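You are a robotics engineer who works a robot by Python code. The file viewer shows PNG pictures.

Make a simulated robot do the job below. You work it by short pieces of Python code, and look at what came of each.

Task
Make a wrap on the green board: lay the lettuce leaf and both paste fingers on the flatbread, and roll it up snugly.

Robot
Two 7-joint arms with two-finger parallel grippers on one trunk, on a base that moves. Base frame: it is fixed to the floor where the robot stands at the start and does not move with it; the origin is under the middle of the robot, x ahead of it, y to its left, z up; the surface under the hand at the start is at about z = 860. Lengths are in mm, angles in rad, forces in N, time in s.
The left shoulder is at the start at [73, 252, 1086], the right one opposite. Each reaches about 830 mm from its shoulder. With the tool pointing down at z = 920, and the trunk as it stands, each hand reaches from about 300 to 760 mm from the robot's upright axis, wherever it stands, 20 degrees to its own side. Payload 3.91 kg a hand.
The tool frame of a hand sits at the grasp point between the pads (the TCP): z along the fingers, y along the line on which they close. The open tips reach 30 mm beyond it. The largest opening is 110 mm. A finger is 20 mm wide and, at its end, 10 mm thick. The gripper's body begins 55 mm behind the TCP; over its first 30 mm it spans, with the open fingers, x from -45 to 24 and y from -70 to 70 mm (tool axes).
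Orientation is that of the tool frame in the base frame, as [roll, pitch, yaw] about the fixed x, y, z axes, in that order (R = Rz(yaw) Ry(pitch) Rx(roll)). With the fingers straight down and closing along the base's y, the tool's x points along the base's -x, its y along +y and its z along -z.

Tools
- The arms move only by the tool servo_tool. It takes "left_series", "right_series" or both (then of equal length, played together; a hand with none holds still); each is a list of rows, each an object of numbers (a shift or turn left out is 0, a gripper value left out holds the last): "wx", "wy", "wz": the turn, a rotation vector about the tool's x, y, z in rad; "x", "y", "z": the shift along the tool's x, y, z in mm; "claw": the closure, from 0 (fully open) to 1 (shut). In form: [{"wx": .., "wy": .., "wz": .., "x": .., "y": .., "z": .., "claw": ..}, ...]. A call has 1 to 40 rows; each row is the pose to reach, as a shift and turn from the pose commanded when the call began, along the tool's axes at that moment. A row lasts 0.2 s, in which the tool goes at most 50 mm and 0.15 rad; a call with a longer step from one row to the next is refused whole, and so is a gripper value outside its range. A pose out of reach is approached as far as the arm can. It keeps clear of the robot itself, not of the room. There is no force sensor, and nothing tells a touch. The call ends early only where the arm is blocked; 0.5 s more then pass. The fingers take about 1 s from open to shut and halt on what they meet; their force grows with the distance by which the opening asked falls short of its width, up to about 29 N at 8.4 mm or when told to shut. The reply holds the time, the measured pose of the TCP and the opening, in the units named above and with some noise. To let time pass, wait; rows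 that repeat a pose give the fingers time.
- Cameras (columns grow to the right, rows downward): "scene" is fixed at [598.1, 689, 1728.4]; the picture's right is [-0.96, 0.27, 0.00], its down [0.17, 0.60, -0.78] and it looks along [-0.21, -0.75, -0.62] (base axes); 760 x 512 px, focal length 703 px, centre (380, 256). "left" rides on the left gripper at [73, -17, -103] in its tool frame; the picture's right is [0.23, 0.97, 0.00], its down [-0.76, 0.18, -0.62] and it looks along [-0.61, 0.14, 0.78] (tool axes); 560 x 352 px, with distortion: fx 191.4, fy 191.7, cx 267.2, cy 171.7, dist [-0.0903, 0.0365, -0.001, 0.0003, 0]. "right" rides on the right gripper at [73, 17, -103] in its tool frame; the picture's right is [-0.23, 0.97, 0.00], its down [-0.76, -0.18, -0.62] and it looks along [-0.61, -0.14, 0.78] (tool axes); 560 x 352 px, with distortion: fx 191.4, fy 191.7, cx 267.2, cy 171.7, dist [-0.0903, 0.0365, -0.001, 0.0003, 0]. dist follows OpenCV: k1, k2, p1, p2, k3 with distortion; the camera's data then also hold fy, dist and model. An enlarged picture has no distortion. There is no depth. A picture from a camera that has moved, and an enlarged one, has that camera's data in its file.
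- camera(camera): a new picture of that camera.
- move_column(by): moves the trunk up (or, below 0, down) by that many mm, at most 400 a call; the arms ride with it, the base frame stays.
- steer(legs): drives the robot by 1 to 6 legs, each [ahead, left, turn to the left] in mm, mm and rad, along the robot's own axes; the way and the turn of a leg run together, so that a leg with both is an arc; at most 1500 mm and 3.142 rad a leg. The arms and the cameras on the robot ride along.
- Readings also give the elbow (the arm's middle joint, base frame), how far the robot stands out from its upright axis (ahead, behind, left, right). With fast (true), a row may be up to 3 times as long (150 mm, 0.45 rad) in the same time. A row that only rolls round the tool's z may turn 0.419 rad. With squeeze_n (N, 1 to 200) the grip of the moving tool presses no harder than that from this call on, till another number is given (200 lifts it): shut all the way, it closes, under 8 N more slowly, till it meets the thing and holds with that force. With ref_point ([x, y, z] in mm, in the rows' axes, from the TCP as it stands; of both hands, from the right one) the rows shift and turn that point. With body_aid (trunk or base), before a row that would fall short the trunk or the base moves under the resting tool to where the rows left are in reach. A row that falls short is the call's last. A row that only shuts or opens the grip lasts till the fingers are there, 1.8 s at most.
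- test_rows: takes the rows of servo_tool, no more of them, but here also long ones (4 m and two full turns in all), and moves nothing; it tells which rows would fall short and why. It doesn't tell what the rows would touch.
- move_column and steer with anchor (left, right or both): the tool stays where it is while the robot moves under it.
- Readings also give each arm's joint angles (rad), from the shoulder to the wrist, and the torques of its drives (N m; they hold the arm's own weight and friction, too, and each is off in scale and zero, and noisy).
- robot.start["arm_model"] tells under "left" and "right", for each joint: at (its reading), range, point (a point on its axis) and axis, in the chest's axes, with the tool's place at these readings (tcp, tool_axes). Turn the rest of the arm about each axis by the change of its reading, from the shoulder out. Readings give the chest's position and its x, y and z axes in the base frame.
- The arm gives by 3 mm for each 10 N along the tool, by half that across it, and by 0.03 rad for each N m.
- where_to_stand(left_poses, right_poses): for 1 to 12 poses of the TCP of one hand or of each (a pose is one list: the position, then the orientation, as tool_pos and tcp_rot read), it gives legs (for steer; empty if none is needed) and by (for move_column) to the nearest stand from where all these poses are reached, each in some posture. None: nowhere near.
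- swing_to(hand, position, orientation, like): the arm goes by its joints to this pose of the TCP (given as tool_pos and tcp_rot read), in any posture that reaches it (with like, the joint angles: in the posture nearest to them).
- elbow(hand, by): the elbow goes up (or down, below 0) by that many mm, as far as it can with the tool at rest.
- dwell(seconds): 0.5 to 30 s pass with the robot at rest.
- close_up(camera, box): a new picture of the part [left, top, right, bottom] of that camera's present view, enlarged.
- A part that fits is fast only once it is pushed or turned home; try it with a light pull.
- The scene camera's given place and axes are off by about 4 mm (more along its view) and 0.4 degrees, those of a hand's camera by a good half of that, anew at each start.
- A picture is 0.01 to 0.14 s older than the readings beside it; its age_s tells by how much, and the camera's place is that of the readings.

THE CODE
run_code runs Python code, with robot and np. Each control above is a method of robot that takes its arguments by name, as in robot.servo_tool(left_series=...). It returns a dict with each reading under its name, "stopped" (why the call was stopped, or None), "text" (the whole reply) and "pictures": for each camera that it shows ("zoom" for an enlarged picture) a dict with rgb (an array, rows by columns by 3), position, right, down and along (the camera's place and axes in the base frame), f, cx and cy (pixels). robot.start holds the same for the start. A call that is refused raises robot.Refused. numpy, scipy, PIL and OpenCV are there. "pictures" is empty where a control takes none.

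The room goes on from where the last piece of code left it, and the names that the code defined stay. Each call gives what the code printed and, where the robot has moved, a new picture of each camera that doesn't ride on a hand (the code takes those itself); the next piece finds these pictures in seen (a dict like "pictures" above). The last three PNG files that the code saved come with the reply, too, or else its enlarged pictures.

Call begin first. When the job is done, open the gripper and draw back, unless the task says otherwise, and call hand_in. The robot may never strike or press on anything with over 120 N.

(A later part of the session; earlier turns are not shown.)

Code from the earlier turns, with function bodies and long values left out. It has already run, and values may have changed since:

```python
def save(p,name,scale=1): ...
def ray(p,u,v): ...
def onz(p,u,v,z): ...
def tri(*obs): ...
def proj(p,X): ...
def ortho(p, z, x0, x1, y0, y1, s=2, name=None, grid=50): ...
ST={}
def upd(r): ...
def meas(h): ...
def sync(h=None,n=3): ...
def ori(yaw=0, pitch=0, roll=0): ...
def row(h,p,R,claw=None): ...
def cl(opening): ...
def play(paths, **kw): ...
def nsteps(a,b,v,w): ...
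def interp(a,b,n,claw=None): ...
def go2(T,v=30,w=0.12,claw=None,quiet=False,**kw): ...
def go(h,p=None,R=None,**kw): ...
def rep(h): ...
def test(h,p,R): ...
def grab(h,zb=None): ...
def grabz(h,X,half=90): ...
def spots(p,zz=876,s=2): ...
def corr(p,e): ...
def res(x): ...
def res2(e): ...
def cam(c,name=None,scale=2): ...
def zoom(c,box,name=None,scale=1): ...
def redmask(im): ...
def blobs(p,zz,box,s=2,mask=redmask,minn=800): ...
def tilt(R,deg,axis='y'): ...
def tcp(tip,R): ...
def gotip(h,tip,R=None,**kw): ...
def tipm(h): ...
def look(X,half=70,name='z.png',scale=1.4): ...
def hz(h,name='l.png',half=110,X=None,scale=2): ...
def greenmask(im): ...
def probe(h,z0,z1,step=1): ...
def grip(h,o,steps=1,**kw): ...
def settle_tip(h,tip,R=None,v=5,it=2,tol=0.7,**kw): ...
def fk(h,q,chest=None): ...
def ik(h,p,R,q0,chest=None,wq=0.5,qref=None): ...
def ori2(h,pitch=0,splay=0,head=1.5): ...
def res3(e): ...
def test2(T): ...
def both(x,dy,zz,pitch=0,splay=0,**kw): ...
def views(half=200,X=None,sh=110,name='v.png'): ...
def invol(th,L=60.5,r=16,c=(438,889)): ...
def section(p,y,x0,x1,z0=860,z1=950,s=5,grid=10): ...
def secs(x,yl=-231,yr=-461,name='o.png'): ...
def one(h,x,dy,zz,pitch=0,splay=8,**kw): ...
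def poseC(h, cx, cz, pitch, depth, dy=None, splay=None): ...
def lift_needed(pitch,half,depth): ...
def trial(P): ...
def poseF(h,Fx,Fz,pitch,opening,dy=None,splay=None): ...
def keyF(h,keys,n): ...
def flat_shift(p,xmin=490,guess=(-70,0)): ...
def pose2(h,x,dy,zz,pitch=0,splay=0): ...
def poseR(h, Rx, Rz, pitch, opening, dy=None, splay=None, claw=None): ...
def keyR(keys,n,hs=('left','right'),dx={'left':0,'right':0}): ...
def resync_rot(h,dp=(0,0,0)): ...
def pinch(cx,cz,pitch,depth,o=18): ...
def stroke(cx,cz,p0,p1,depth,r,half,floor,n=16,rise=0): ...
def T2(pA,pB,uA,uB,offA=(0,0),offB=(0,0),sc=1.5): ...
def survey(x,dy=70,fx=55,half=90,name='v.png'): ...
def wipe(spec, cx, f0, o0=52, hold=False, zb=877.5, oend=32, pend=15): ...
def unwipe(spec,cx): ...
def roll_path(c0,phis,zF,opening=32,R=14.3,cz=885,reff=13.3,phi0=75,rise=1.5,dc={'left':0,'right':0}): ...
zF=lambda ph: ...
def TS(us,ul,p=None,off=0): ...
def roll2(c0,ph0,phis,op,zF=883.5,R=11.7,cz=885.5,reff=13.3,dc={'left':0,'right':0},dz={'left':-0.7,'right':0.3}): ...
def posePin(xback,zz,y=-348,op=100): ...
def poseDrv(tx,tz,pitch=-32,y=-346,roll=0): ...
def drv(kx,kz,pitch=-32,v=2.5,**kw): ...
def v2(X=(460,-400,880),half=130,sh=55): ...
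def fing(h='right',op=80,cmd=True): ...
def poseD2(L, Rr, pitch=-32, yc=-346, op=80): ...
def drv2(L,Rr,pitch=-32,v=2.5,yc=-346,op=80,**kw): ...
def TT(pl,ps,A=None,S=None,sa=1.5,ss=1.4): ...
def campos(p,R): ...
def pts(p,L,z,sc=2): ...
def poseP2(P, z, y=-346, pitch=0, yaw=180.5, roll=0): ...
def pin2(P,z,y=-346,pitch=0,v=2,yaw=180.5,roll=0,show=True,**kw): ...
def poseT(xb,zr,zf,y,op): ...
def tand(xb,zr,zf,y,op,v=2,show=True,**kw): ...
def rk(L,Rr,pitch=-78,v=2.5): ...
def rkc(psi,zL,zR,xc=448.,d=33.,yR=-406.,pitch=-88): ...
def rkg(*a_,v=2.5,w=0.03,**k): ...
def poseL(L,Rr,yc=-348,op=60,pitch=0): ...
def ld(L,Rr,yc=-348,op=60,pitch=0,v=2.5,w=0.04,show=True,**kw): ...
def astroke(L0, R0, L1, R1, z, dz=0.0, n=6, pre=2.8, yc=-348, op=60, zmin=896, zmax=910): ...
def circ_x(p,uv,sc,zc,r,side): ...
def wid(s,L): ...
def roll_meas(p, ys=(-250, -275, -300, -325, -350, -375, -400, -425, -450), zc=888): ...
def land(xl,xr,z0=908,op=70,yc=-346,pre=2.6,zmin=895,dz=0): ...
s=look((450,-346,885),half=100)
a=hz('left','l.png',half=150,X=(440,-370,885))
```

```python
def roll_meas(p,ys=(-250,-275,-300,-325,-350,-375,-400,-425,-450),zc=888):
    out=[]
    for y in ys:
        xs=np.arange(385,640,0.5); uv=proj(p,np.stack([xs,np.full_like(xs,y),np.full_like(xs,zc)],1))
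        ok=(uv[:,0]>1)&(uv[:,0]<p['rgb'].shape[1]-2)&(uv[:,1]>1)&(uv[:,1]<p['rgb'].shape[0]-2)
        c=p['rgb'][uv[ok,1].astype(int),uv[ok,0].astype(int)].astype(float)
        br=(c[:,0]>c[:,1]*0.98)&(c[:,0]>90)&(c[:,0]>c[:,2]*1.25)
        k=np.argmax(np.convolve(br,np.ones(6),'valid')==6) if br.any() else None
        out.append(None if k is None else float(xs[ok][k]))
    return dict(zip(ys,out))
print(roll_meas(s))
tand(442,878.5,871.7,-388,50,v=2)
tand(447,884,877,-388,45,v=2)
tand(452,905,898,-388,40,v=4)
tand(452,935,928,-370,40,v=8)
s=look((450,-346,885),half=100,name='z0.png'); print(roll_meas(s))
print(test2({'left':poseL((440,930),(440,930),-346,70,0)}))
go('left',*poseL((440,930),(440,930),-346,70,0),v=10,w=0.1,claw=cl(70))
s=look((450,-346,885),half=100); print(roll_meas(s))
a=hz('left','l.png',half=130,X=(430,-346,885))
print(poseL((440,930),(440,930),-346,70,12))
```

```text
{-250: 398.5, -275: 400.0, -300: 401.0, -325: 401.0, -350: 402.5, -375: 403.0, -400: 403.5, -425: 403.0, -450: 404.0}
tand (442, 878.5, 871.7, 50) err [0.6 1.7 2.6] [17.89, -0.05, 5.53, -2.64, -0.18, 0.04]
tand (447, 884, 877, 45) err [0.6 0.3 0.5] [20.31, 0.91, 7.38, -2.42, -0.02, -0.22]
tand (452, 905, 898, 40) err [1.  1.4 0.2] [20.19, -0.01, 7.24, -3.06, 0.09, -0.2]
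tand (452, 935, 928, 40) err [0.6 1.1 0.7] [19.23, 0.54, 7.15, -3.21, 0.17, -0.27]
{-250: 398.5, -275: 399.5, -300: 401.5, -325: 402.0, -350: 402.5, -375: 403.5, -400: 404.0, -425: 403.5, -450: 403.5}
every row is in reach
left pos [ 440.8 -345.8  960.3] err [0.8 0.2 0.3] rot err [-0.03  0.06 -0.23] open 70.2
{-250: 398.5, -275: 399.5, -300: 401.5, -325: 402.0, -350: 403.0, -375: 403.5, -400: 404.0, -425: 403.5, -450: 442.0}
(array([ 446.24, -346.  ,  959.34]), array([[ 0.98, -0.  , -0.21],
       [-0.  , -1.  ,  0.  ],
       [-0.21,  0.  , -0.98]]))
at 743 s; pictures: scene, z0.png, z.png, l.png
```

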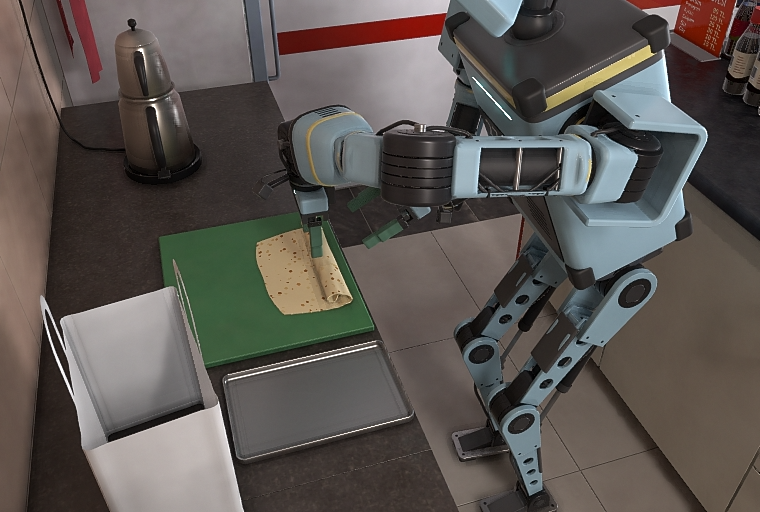

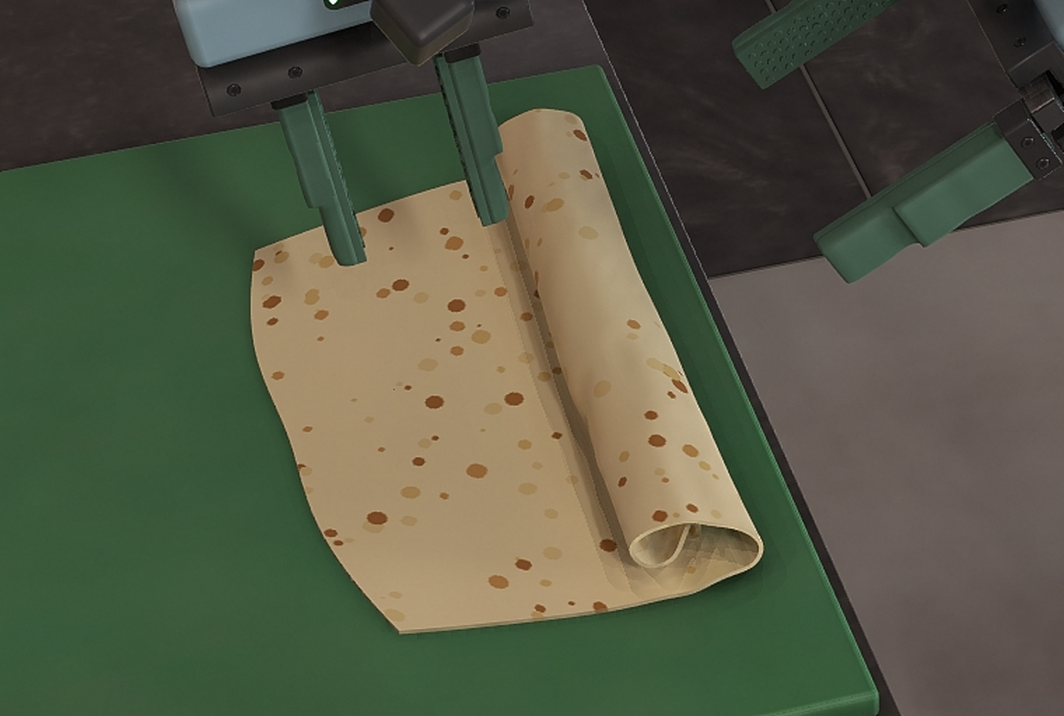

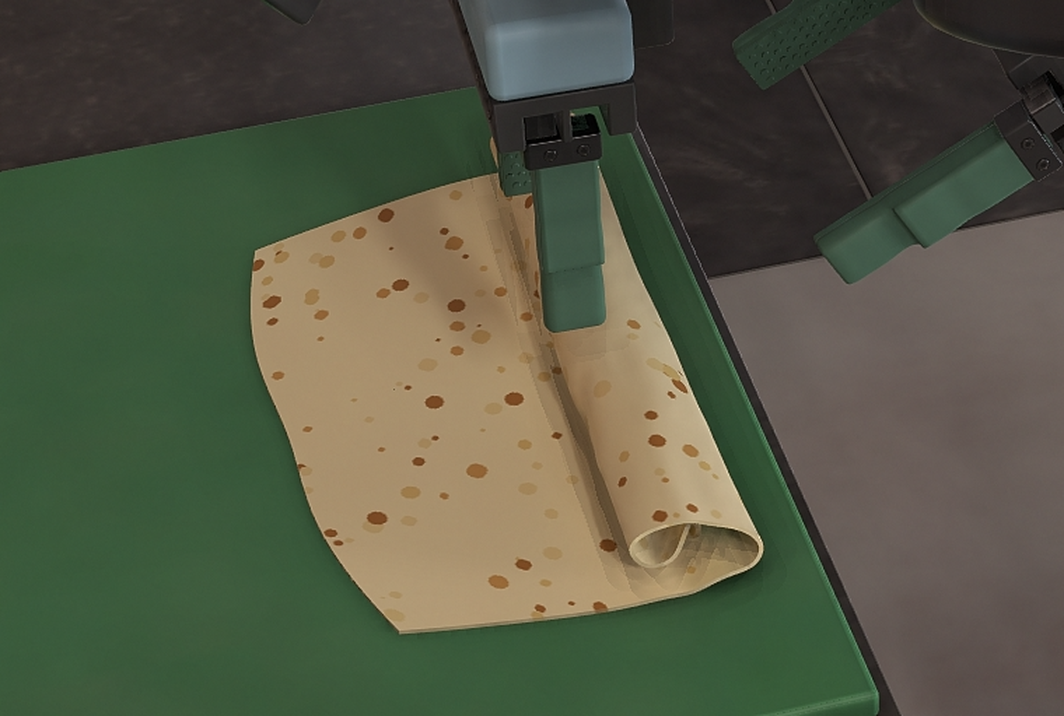

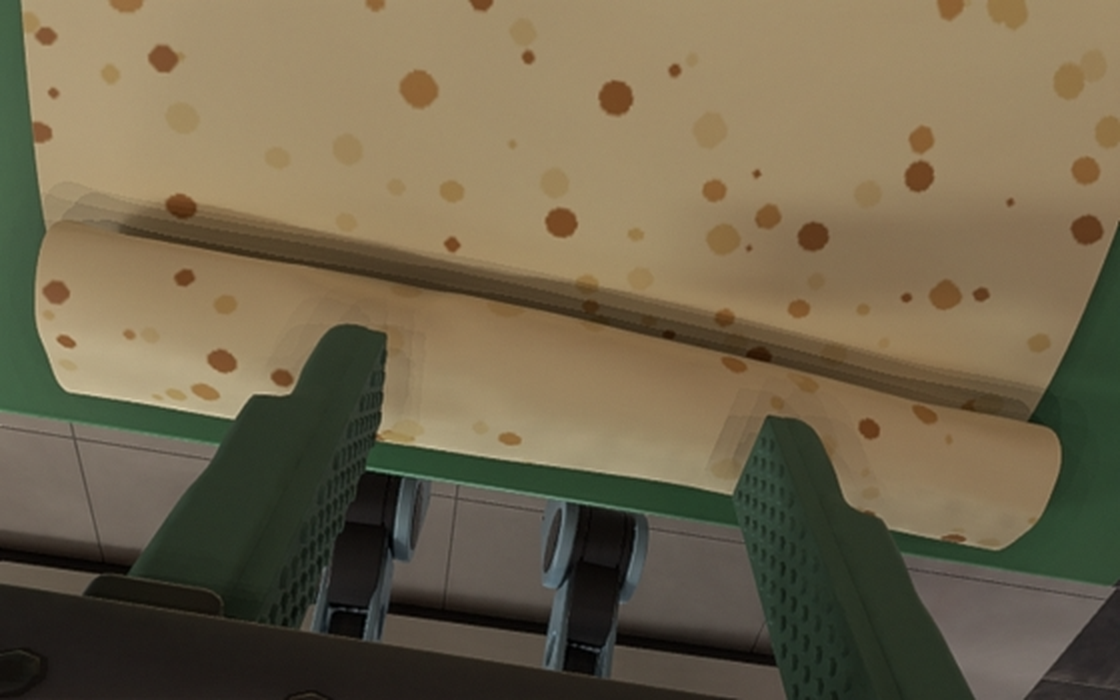

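```python
print('front',pts(a,[(70,222),(180,243),(300,265),(450,292),(600,322),(750,360),(900,395),(1030,424)],886))
drv2((335,945),(335,945),pitch=-60,op=110,v=6)
z=land(414,415,z0=909,op=70,yc=-346)
s=look((450,-346,885),half=100); print(roll_meas(s))
a=hz('left','l.png',half=130,X=(430,-346,885))
```

```text
front [[440.0, -234.0], [440.0, -257.0], [441.0, -283.0], [442.0, -317.0], [442.0, -353.0], [441.0, -391.0], [440.0, -432.0], [439.0, -469.0]]
(335, 945) (335, 945) err [ 0.8 -0.1 -1.9] meas [[336.0, -286.1, 943.3], [335.8, -406.1, 943.1]]
land z 907.5 meas 908.6 dT 0.7
land z 906.0 meas 906.7 dT 1.4
land z 904.5 meas 905.9 dT 1.4
land z 903.0 meas 904.7 dT 1.9
land z 901.5 meas 901.9 dT 1.8
land z 900.0 meas 901.8 dT 3.1
land z 898.5 meas 902.2 dT 4.9
{-250: 398.5, -275: 400.5, -300: 401.5, -325: 423.5, -350: 419.0, -375: 414.5, -400: 409.5, -425: 420.5, -450: 417.0}
at 750 s; pictures: scene, z.png, l.png
```

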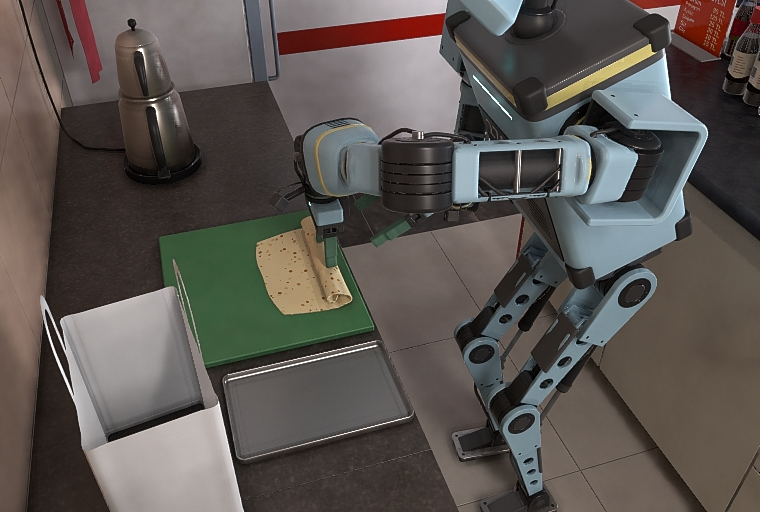

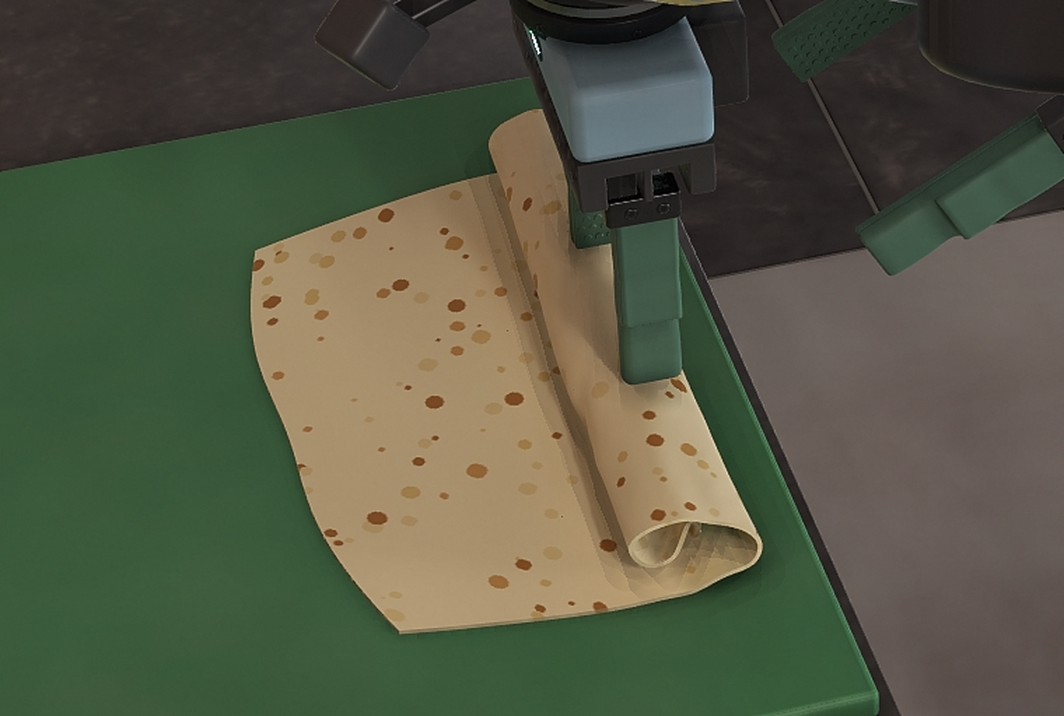

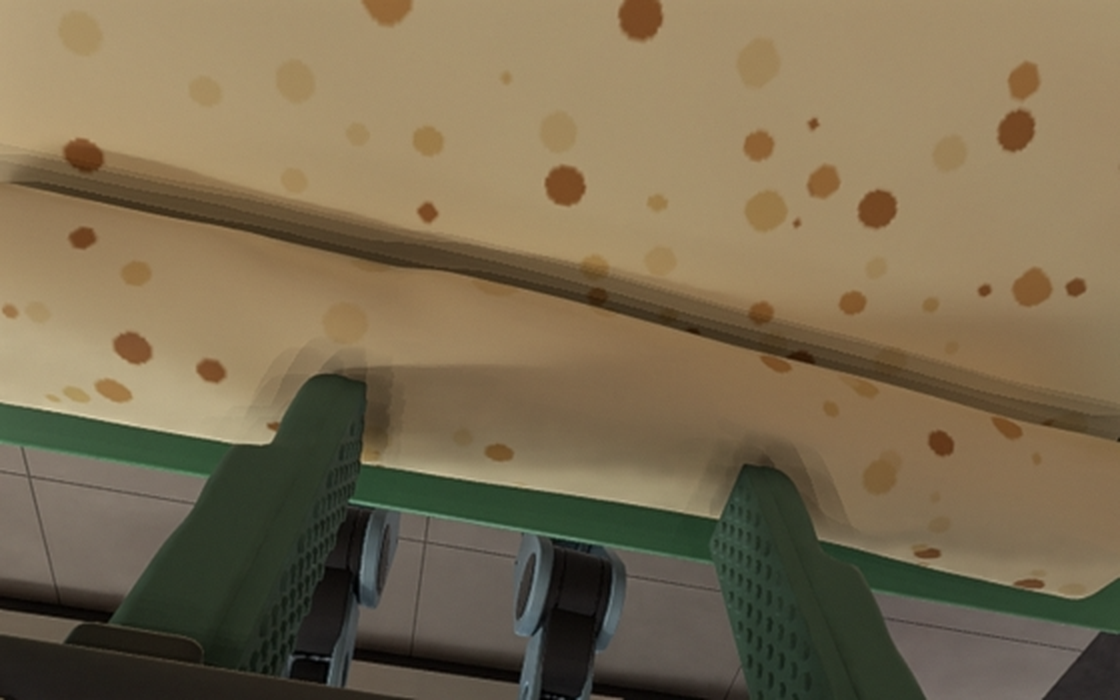

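```python
z=astroke(414,415,436,437,899.2,n=5,pre=2.6,yc=-346,op=70)
s=look((450,-346,885),half=100); print(roll_meas(s))
a=hz('left','l.png',half=150,X=(440,-346,885))
```

```text
(418, 419) z cmd 899.2 meas 901.6 16.13 7.03 [-0.06, -0.24]
(423, 424) z cmd 899.1 meas 899.6 16.41 7.63 [-0.02, -0.03]
(427, 428) z cmd 897.8 meas 900.2 15.32 6.63 [-0.04, -0.06]
(432, 433) z cmd 897.7 meas 900.0 15.27 6.4 [-0.03, -0.06]
(436, 437) z cmd 897.5 meas 900.5 16.08 6.78 [-0.07, 0.11]
{-250: 408.5, -275: 410.0, -300: 411.0, -325: 411.0, -350: 411.0, -375: 437.0, -400: 443.5, -425: 442.0, -450: 440.5}
at 753 s; pictures: scene, z.png, l.png
```

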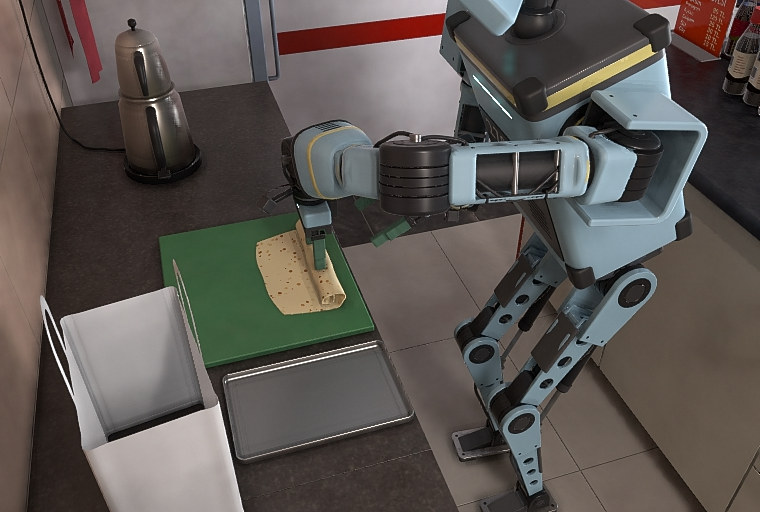

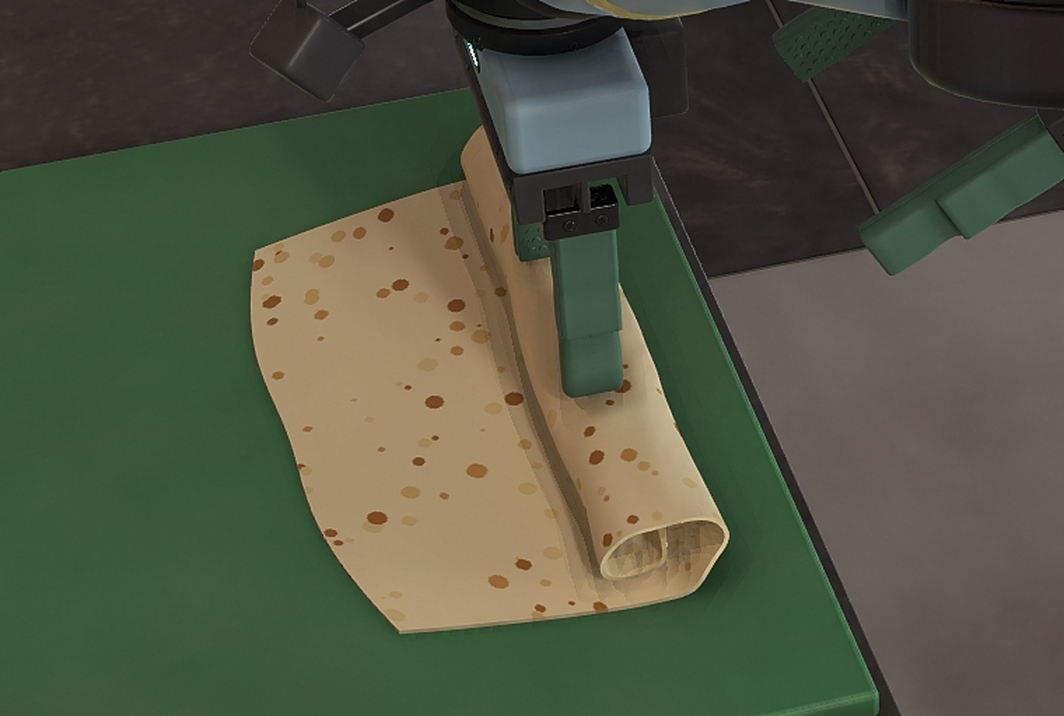

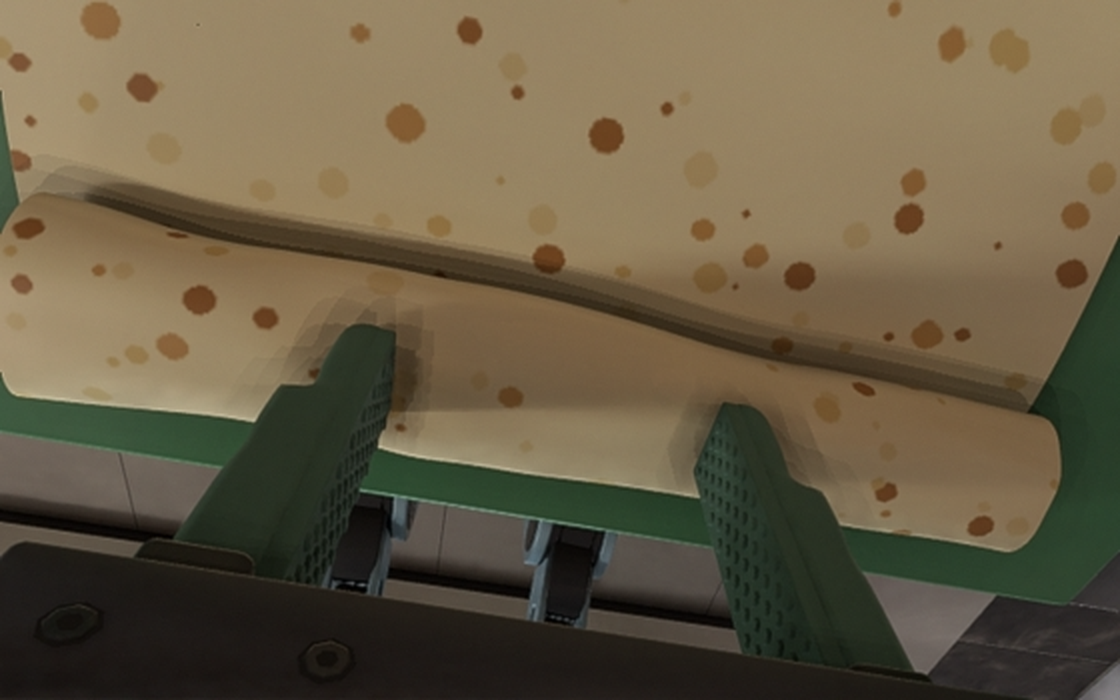

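```python
print('front',pts(a,[(50,195),(180,232),(300,256),(450,280),(600,312),(750,360),(900,390),(1030,414)],886))
z=astroke(436,437,452,453,z,n=4,pre=2.6,yc=-346,op=70)
s=look((450,-346,885),half=100); print(roll_meas(s))
a=hz('left','l.png',half=150,X=(450,-346,885))
```

```text
front [[452.0, -236.0], [451.0, -261.0], [451.0, -285.0], [454.0, -317.0], [454.0, -352.0], [451.0, -390.0], [452.0, -429.0], [453.0, -465.0]]
(440, 441) z cmd 897.7 meas 901.5 16.7 6.51 [-0.26, 0.33]
(444, 445) z cmd 898.4 meas 900.5 16.95 7.29 [-0.22, 0.14]
(448, 449) z cmd 898.1 meas 901.4 16.98 7.25 [-0.35, 0.23]
(452, 453) z cmd 898.5 meas 901.4 17.32 7.54 [-0.36, 0.0]
{-250: 419.5, -275: 419.5, -300: 419.0, -325: 420.5, -350: 420.5, -375: 421.5, -400: 421.5, -425: 459.0, -450: 459.0}
at 756 s; pictures: scene, z.png, l.png
```

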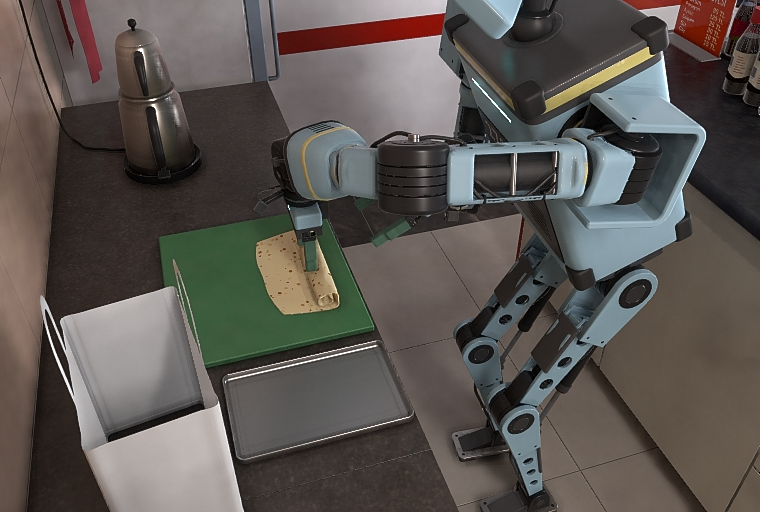

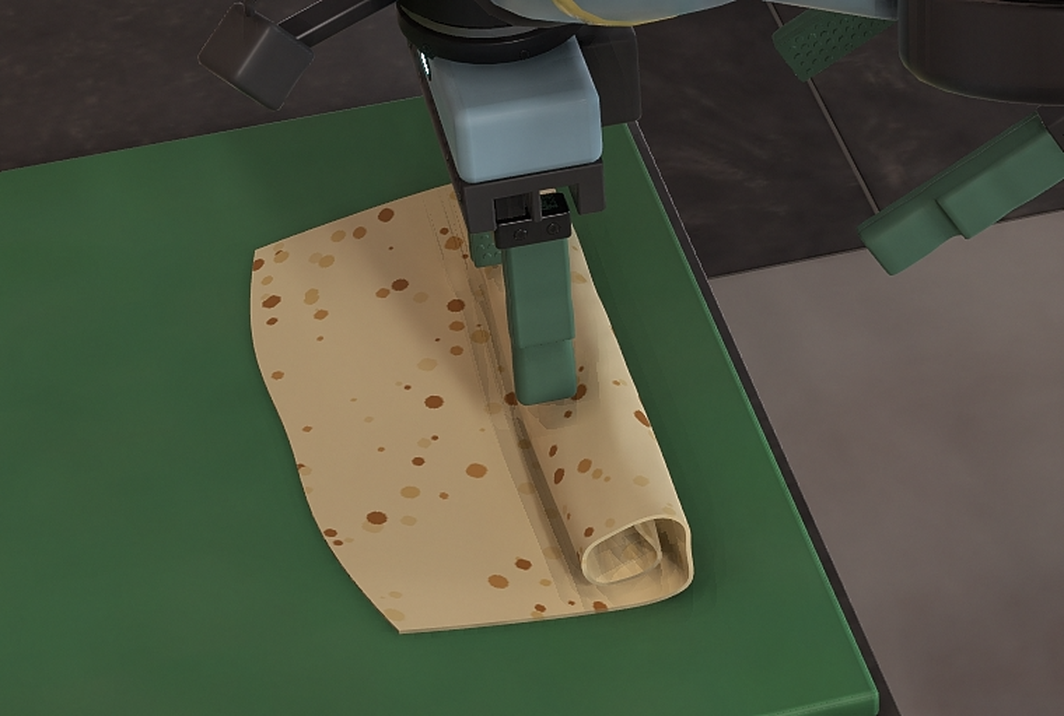

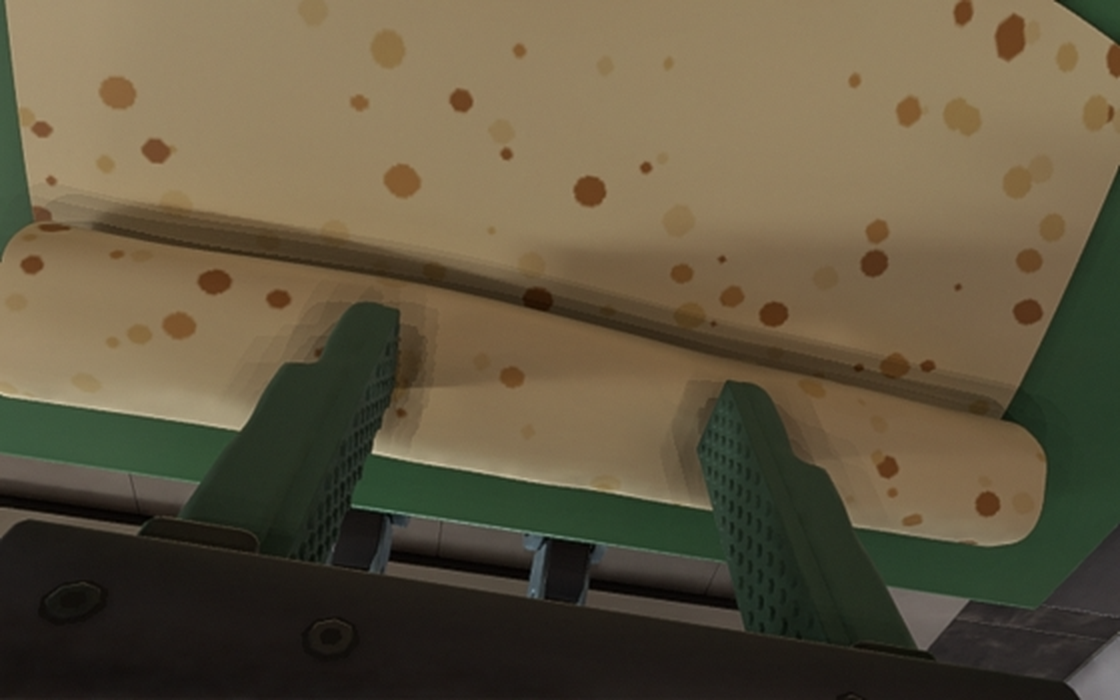

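```python
z=astroke(452,453,457,458,z,n=2,pre=2.6,yc=-346,op=70)
drv2((405,925),(405,925),pitch=-60,op=110,v=8)
drv2((432,912),(432,912),pitch=-60,op=110,v=4)
s=look((430,-346,905),half=110); print(roll_meas(s))
a=hz('left','l.png',half=150,X=(450,-346,885))
b=hz('right','r.png',half=200,X=(450,-346,885))
print(ST['right_joint torques'])
```

```text
(454, 456) z cmd 898.7 meas 900.0 17.29 7.03 [-0.24, -0.08]
(457, 458) z cmd 897.9 meas 900.0 17.04 7.25 [-0.21, -0.02]
(405, 925) (405, 925) err [-1.   0.  -0.8] meas [[404.2, -286.0, 924.5], [404.1, -406.0, 924.2]]
(432, 912) (432, 912) err [ 0.6  0.3 -0.7] meas [[432.9, -285.7, 911.5], [432.5, -405.7, 911.4]]
{-250: 422.5, -275: 421.5, -300: 422.0, -325: 466.0, -350: 423.5, -375: 424.0, -400: 423.0, -425: 468.5, -450: 464.5}
[7.76, -5.74, 1.27, 7.53, -0.31, 0.72, 0.04]
at 762 s; pictures: scene, z.png, l.png, r.png
```

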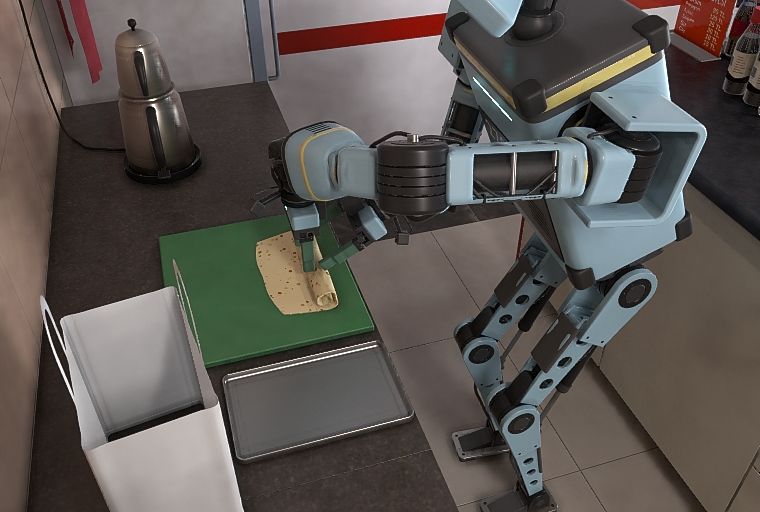

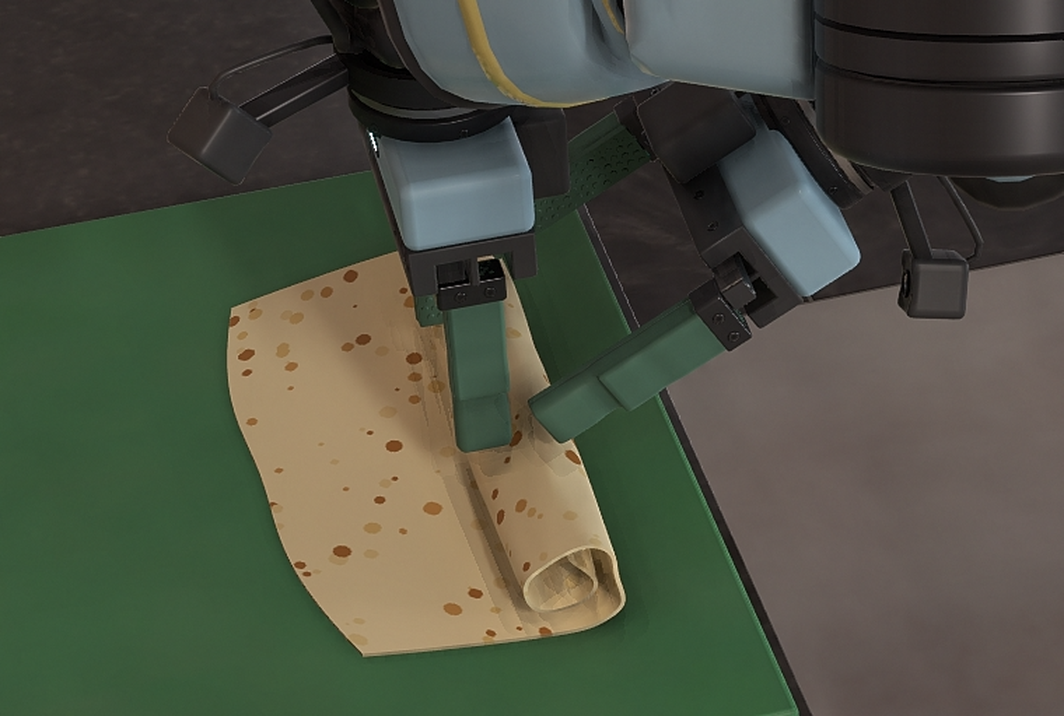

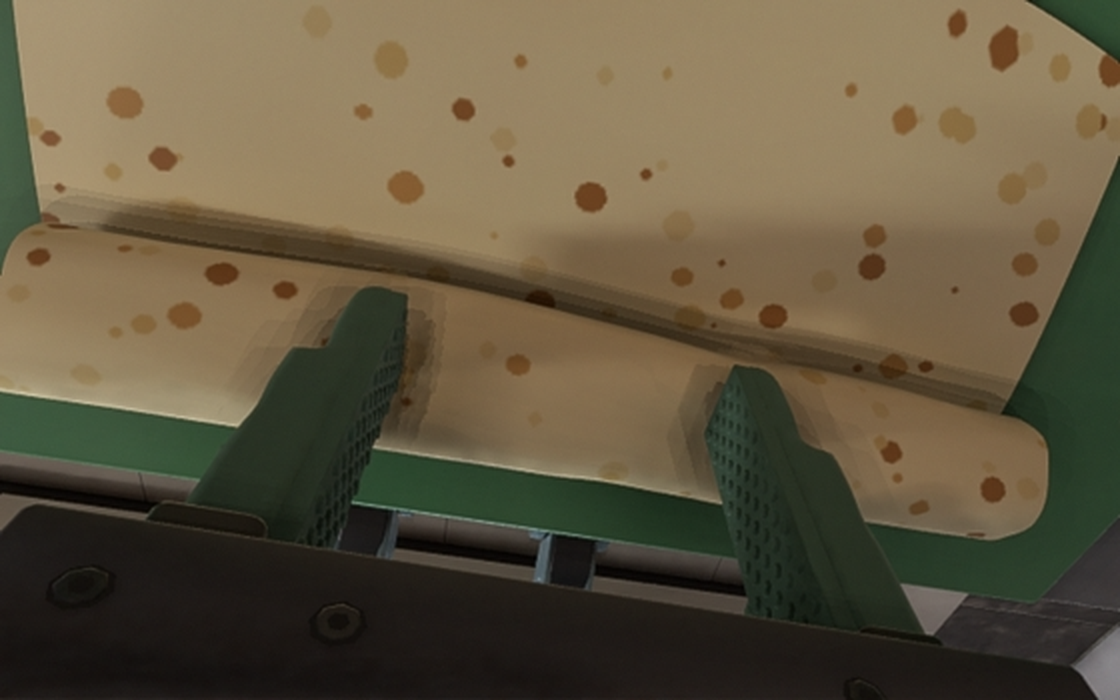

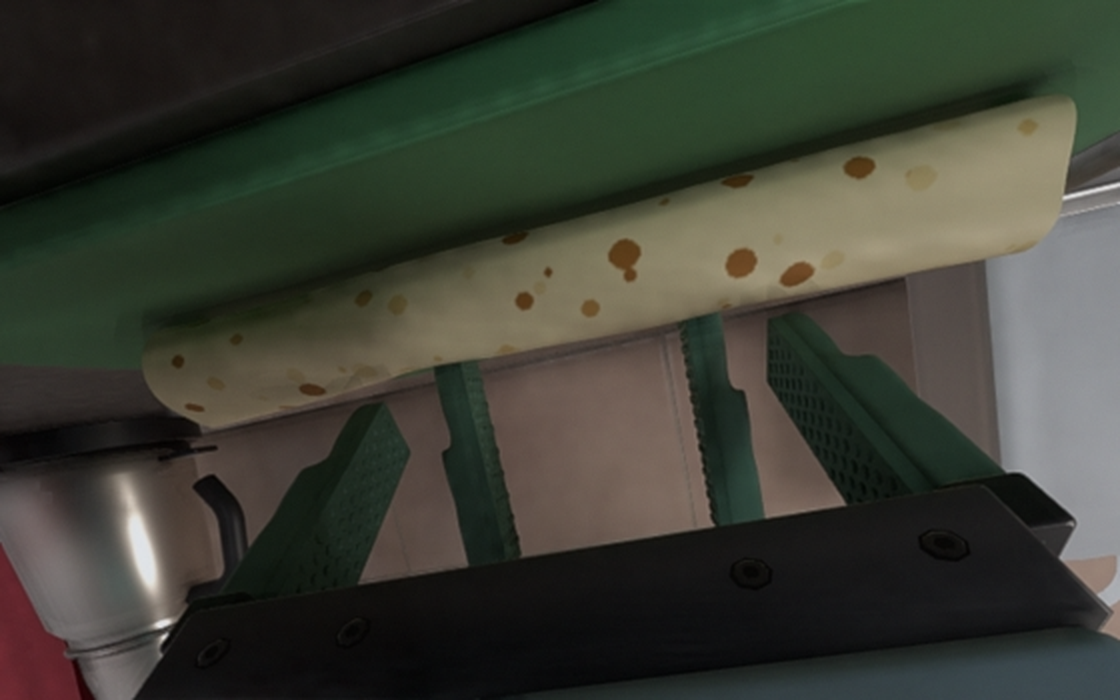

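```python
def hd(xl,xr,z,dz=0,v=2,pitch=-60):
    go('right',*poseD2((xl,z-dz/2),(xr,z+dz/2),pitch,-346,110),v=v,w=0.03,quiet=True)
    f=fing(op=110,cmd=False); return (f[0][2]+f[1][2])/2
def hland(xl,xr,z0=908,zmin=897,thr=2.0,pitch=-60,dz=0):
    hd(xl,xr,z0,dz,v=3,pitch=pitch); z=z0
    while z>zmin:
        z-=1.5; zm=hd(xl,xr,z,dz,pitch=pitch); print('hold z %.1f meas %.1f'%(z,zm),ST['right_joint torques'])
        if zm-z>thr: break
    return z
zh=hland(439,440,908,zmin=899)
s=look((430,-346,905),half=110); print(roll_meas(s))
b=hz('right','r.png',half=200,X=(450,-346,885))
```

```text
hold z 906.5 meas 904.4 [7.48, -5.0, 1.1, 7.74, -0.39, 0.76, 0.02]
hold z 905.0 meas 903.6 [7.41, -5.21, 1.08, 7.65, -0.34, 0.7, 0.03]
hold z 903.5 meas 902.5 [7.09, -4.87, 1.32, 7.56, -0.29, 0.46, 0.06]
hold z 902.0 meas 901.8 [6.6, -4.39, 1.29, 6.53, -0.22, 0.31, 0.08]
hold z 900.5 meas 901.6 [6.28, -4.24, 1.26, 5.73, -0.1, 0.29, 0.11]
hold z 899.0 meas 901.2 [5.62, -3.36, 1.58, 4.19, 0.16, -0.04, 0.13]
{-250: 423.0, -275: 422.0, -300: 422.0, -325: 465.5, -350: 422.0, -375: 423.0, -400: 423.0, -425: 464.0, -450: 464.0}
at 766 s; pictures: scene, z.png, r.png
```

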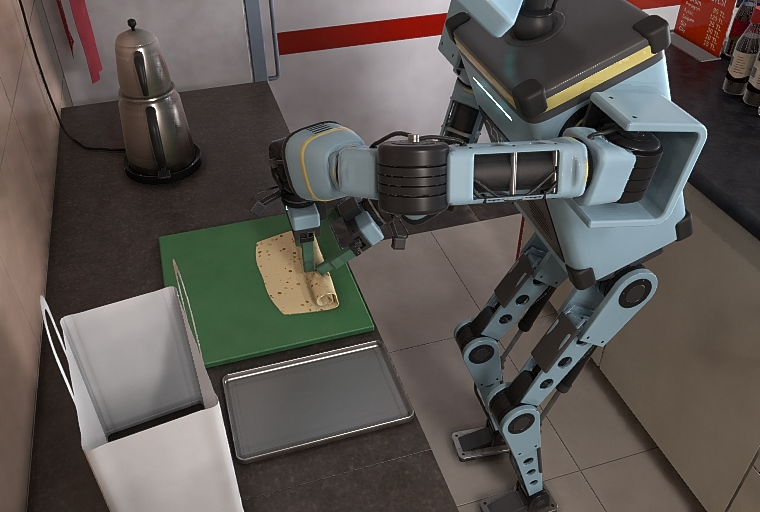

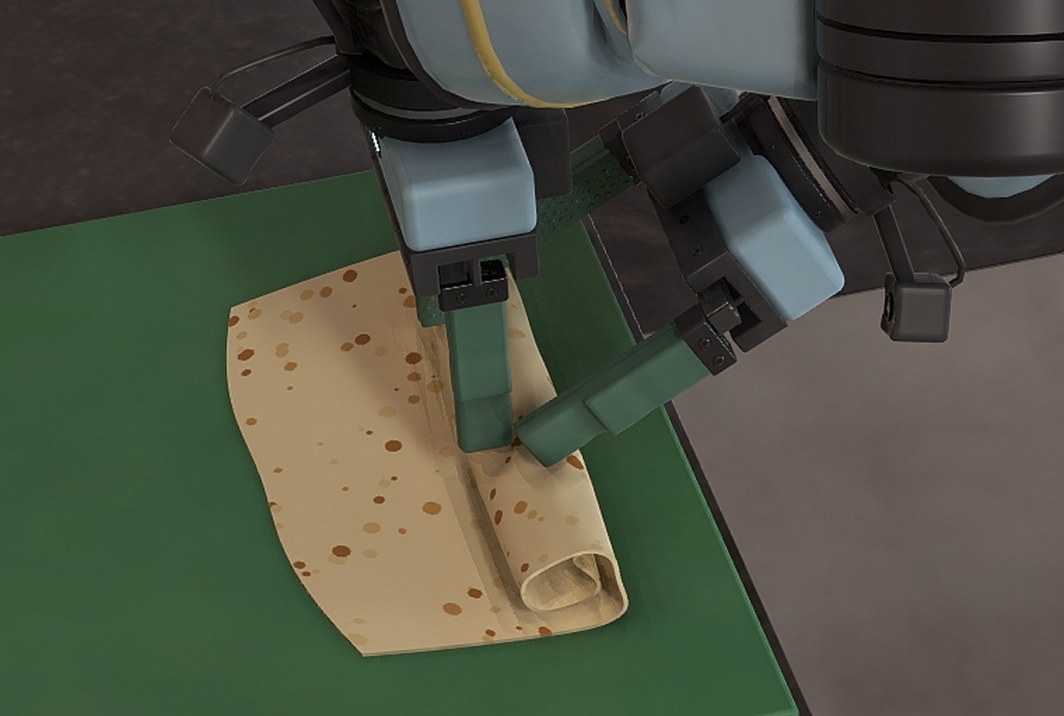

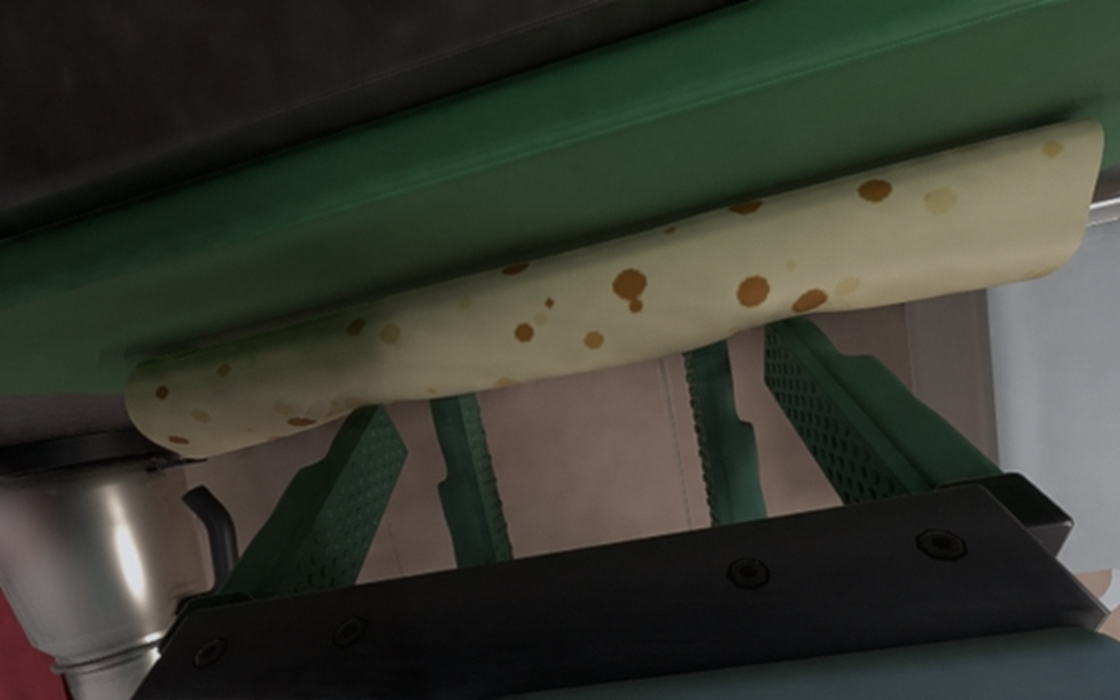

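```python
def land(xl,xr,z0=908,op=70,yc=-346,zmin=895,dz=0,pitch=0,thr=3.3):
    ld((xl,z0+5),(xr,z0+5),yc=yc,op=op,v=5,show=False,pitch=pitch,claw=cl(op))
    ld((xl,z0),(xr,z0),yc=yc,op=op,v=3,show=False,pitch=pitch)
    t0=ST['left_joint torques']; t0=t0[0]+t0[2]; z=z0
    while z>zmin:
        z-=1.5
        ld((xl,z-dz/2),(xr,z+dz/2),yc=yc,op=op,v=2,show=False,pitch=pitch)
        t=ST['left_joint torques']; zm=tipm('left')[2]; print('land z %.1f meas %.1f dT %.1f'%(z,zm,t0-t[0]-t[2]))
        if t0-t[0]-t[2]>thr: break
    return z
def astroke(L0,R0,L1,R1,z,dz=0.0,n=6,pre=2.6,yc=-346,op=70,zmin=896,zmax=912,p0=0,p1=0):
    for k in range(1,n+1):
        xl=L0+(L1-L0)*k/n; xr=R0+(R1-R0)*k/n
        ld((xl,z-dz/2),(xr,z+dz/2),yc=yc,op=op,v=2.5,show=False,pitch=p0+(p1-p0)*k/n)
        zm=tipm('left')[2]; t=ST['left_joint torques']; print((round(xl),round(xr)),'z cmd %.1f meas %.1f'%(z,zm),t[0],t[2],t[4:6])
        z=float(np.clip(0.4*z+0.6*(zm-pre),zmin,zmax))
    return z
ld((457,903),(458,903),yc=-346,op=70,v=2,show=False)
ld((458,916),(459,916),yc=-346,op=70,v=4,show=False)
ld((456,917),(456,917),yc=-346,op=66,v=4,show=False,pitch=12,claw=cl(66))
s=look((430,-346,905),half=110,name='z0.png'); print(roll_meas(s))
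ld((437,915),(438,915),yc=-346,op=66,v=4,show=False,pitch=12)
s=look((430,-346,905),half=110); print(roll_meas(s))
a=hz('left','l.png',half=150,X=(450,-346,885))
```

```text
{-250: 423.0, -275: 422.5, -300: 422.0, -325: 447.5, -350: 422.0, -375: 424.0, -400: 424.5, -425: 424.5, -450: 480.0}
{-250: 423.0, -275: 422.5, -300: 422.0, -325: 444.0, -350: 443.5, -375: 444.5, -400: 444.5, -425: 445.5, -450: 460.5}
at 771 s; pictures: scene, z0.png, z.png, l.png
```

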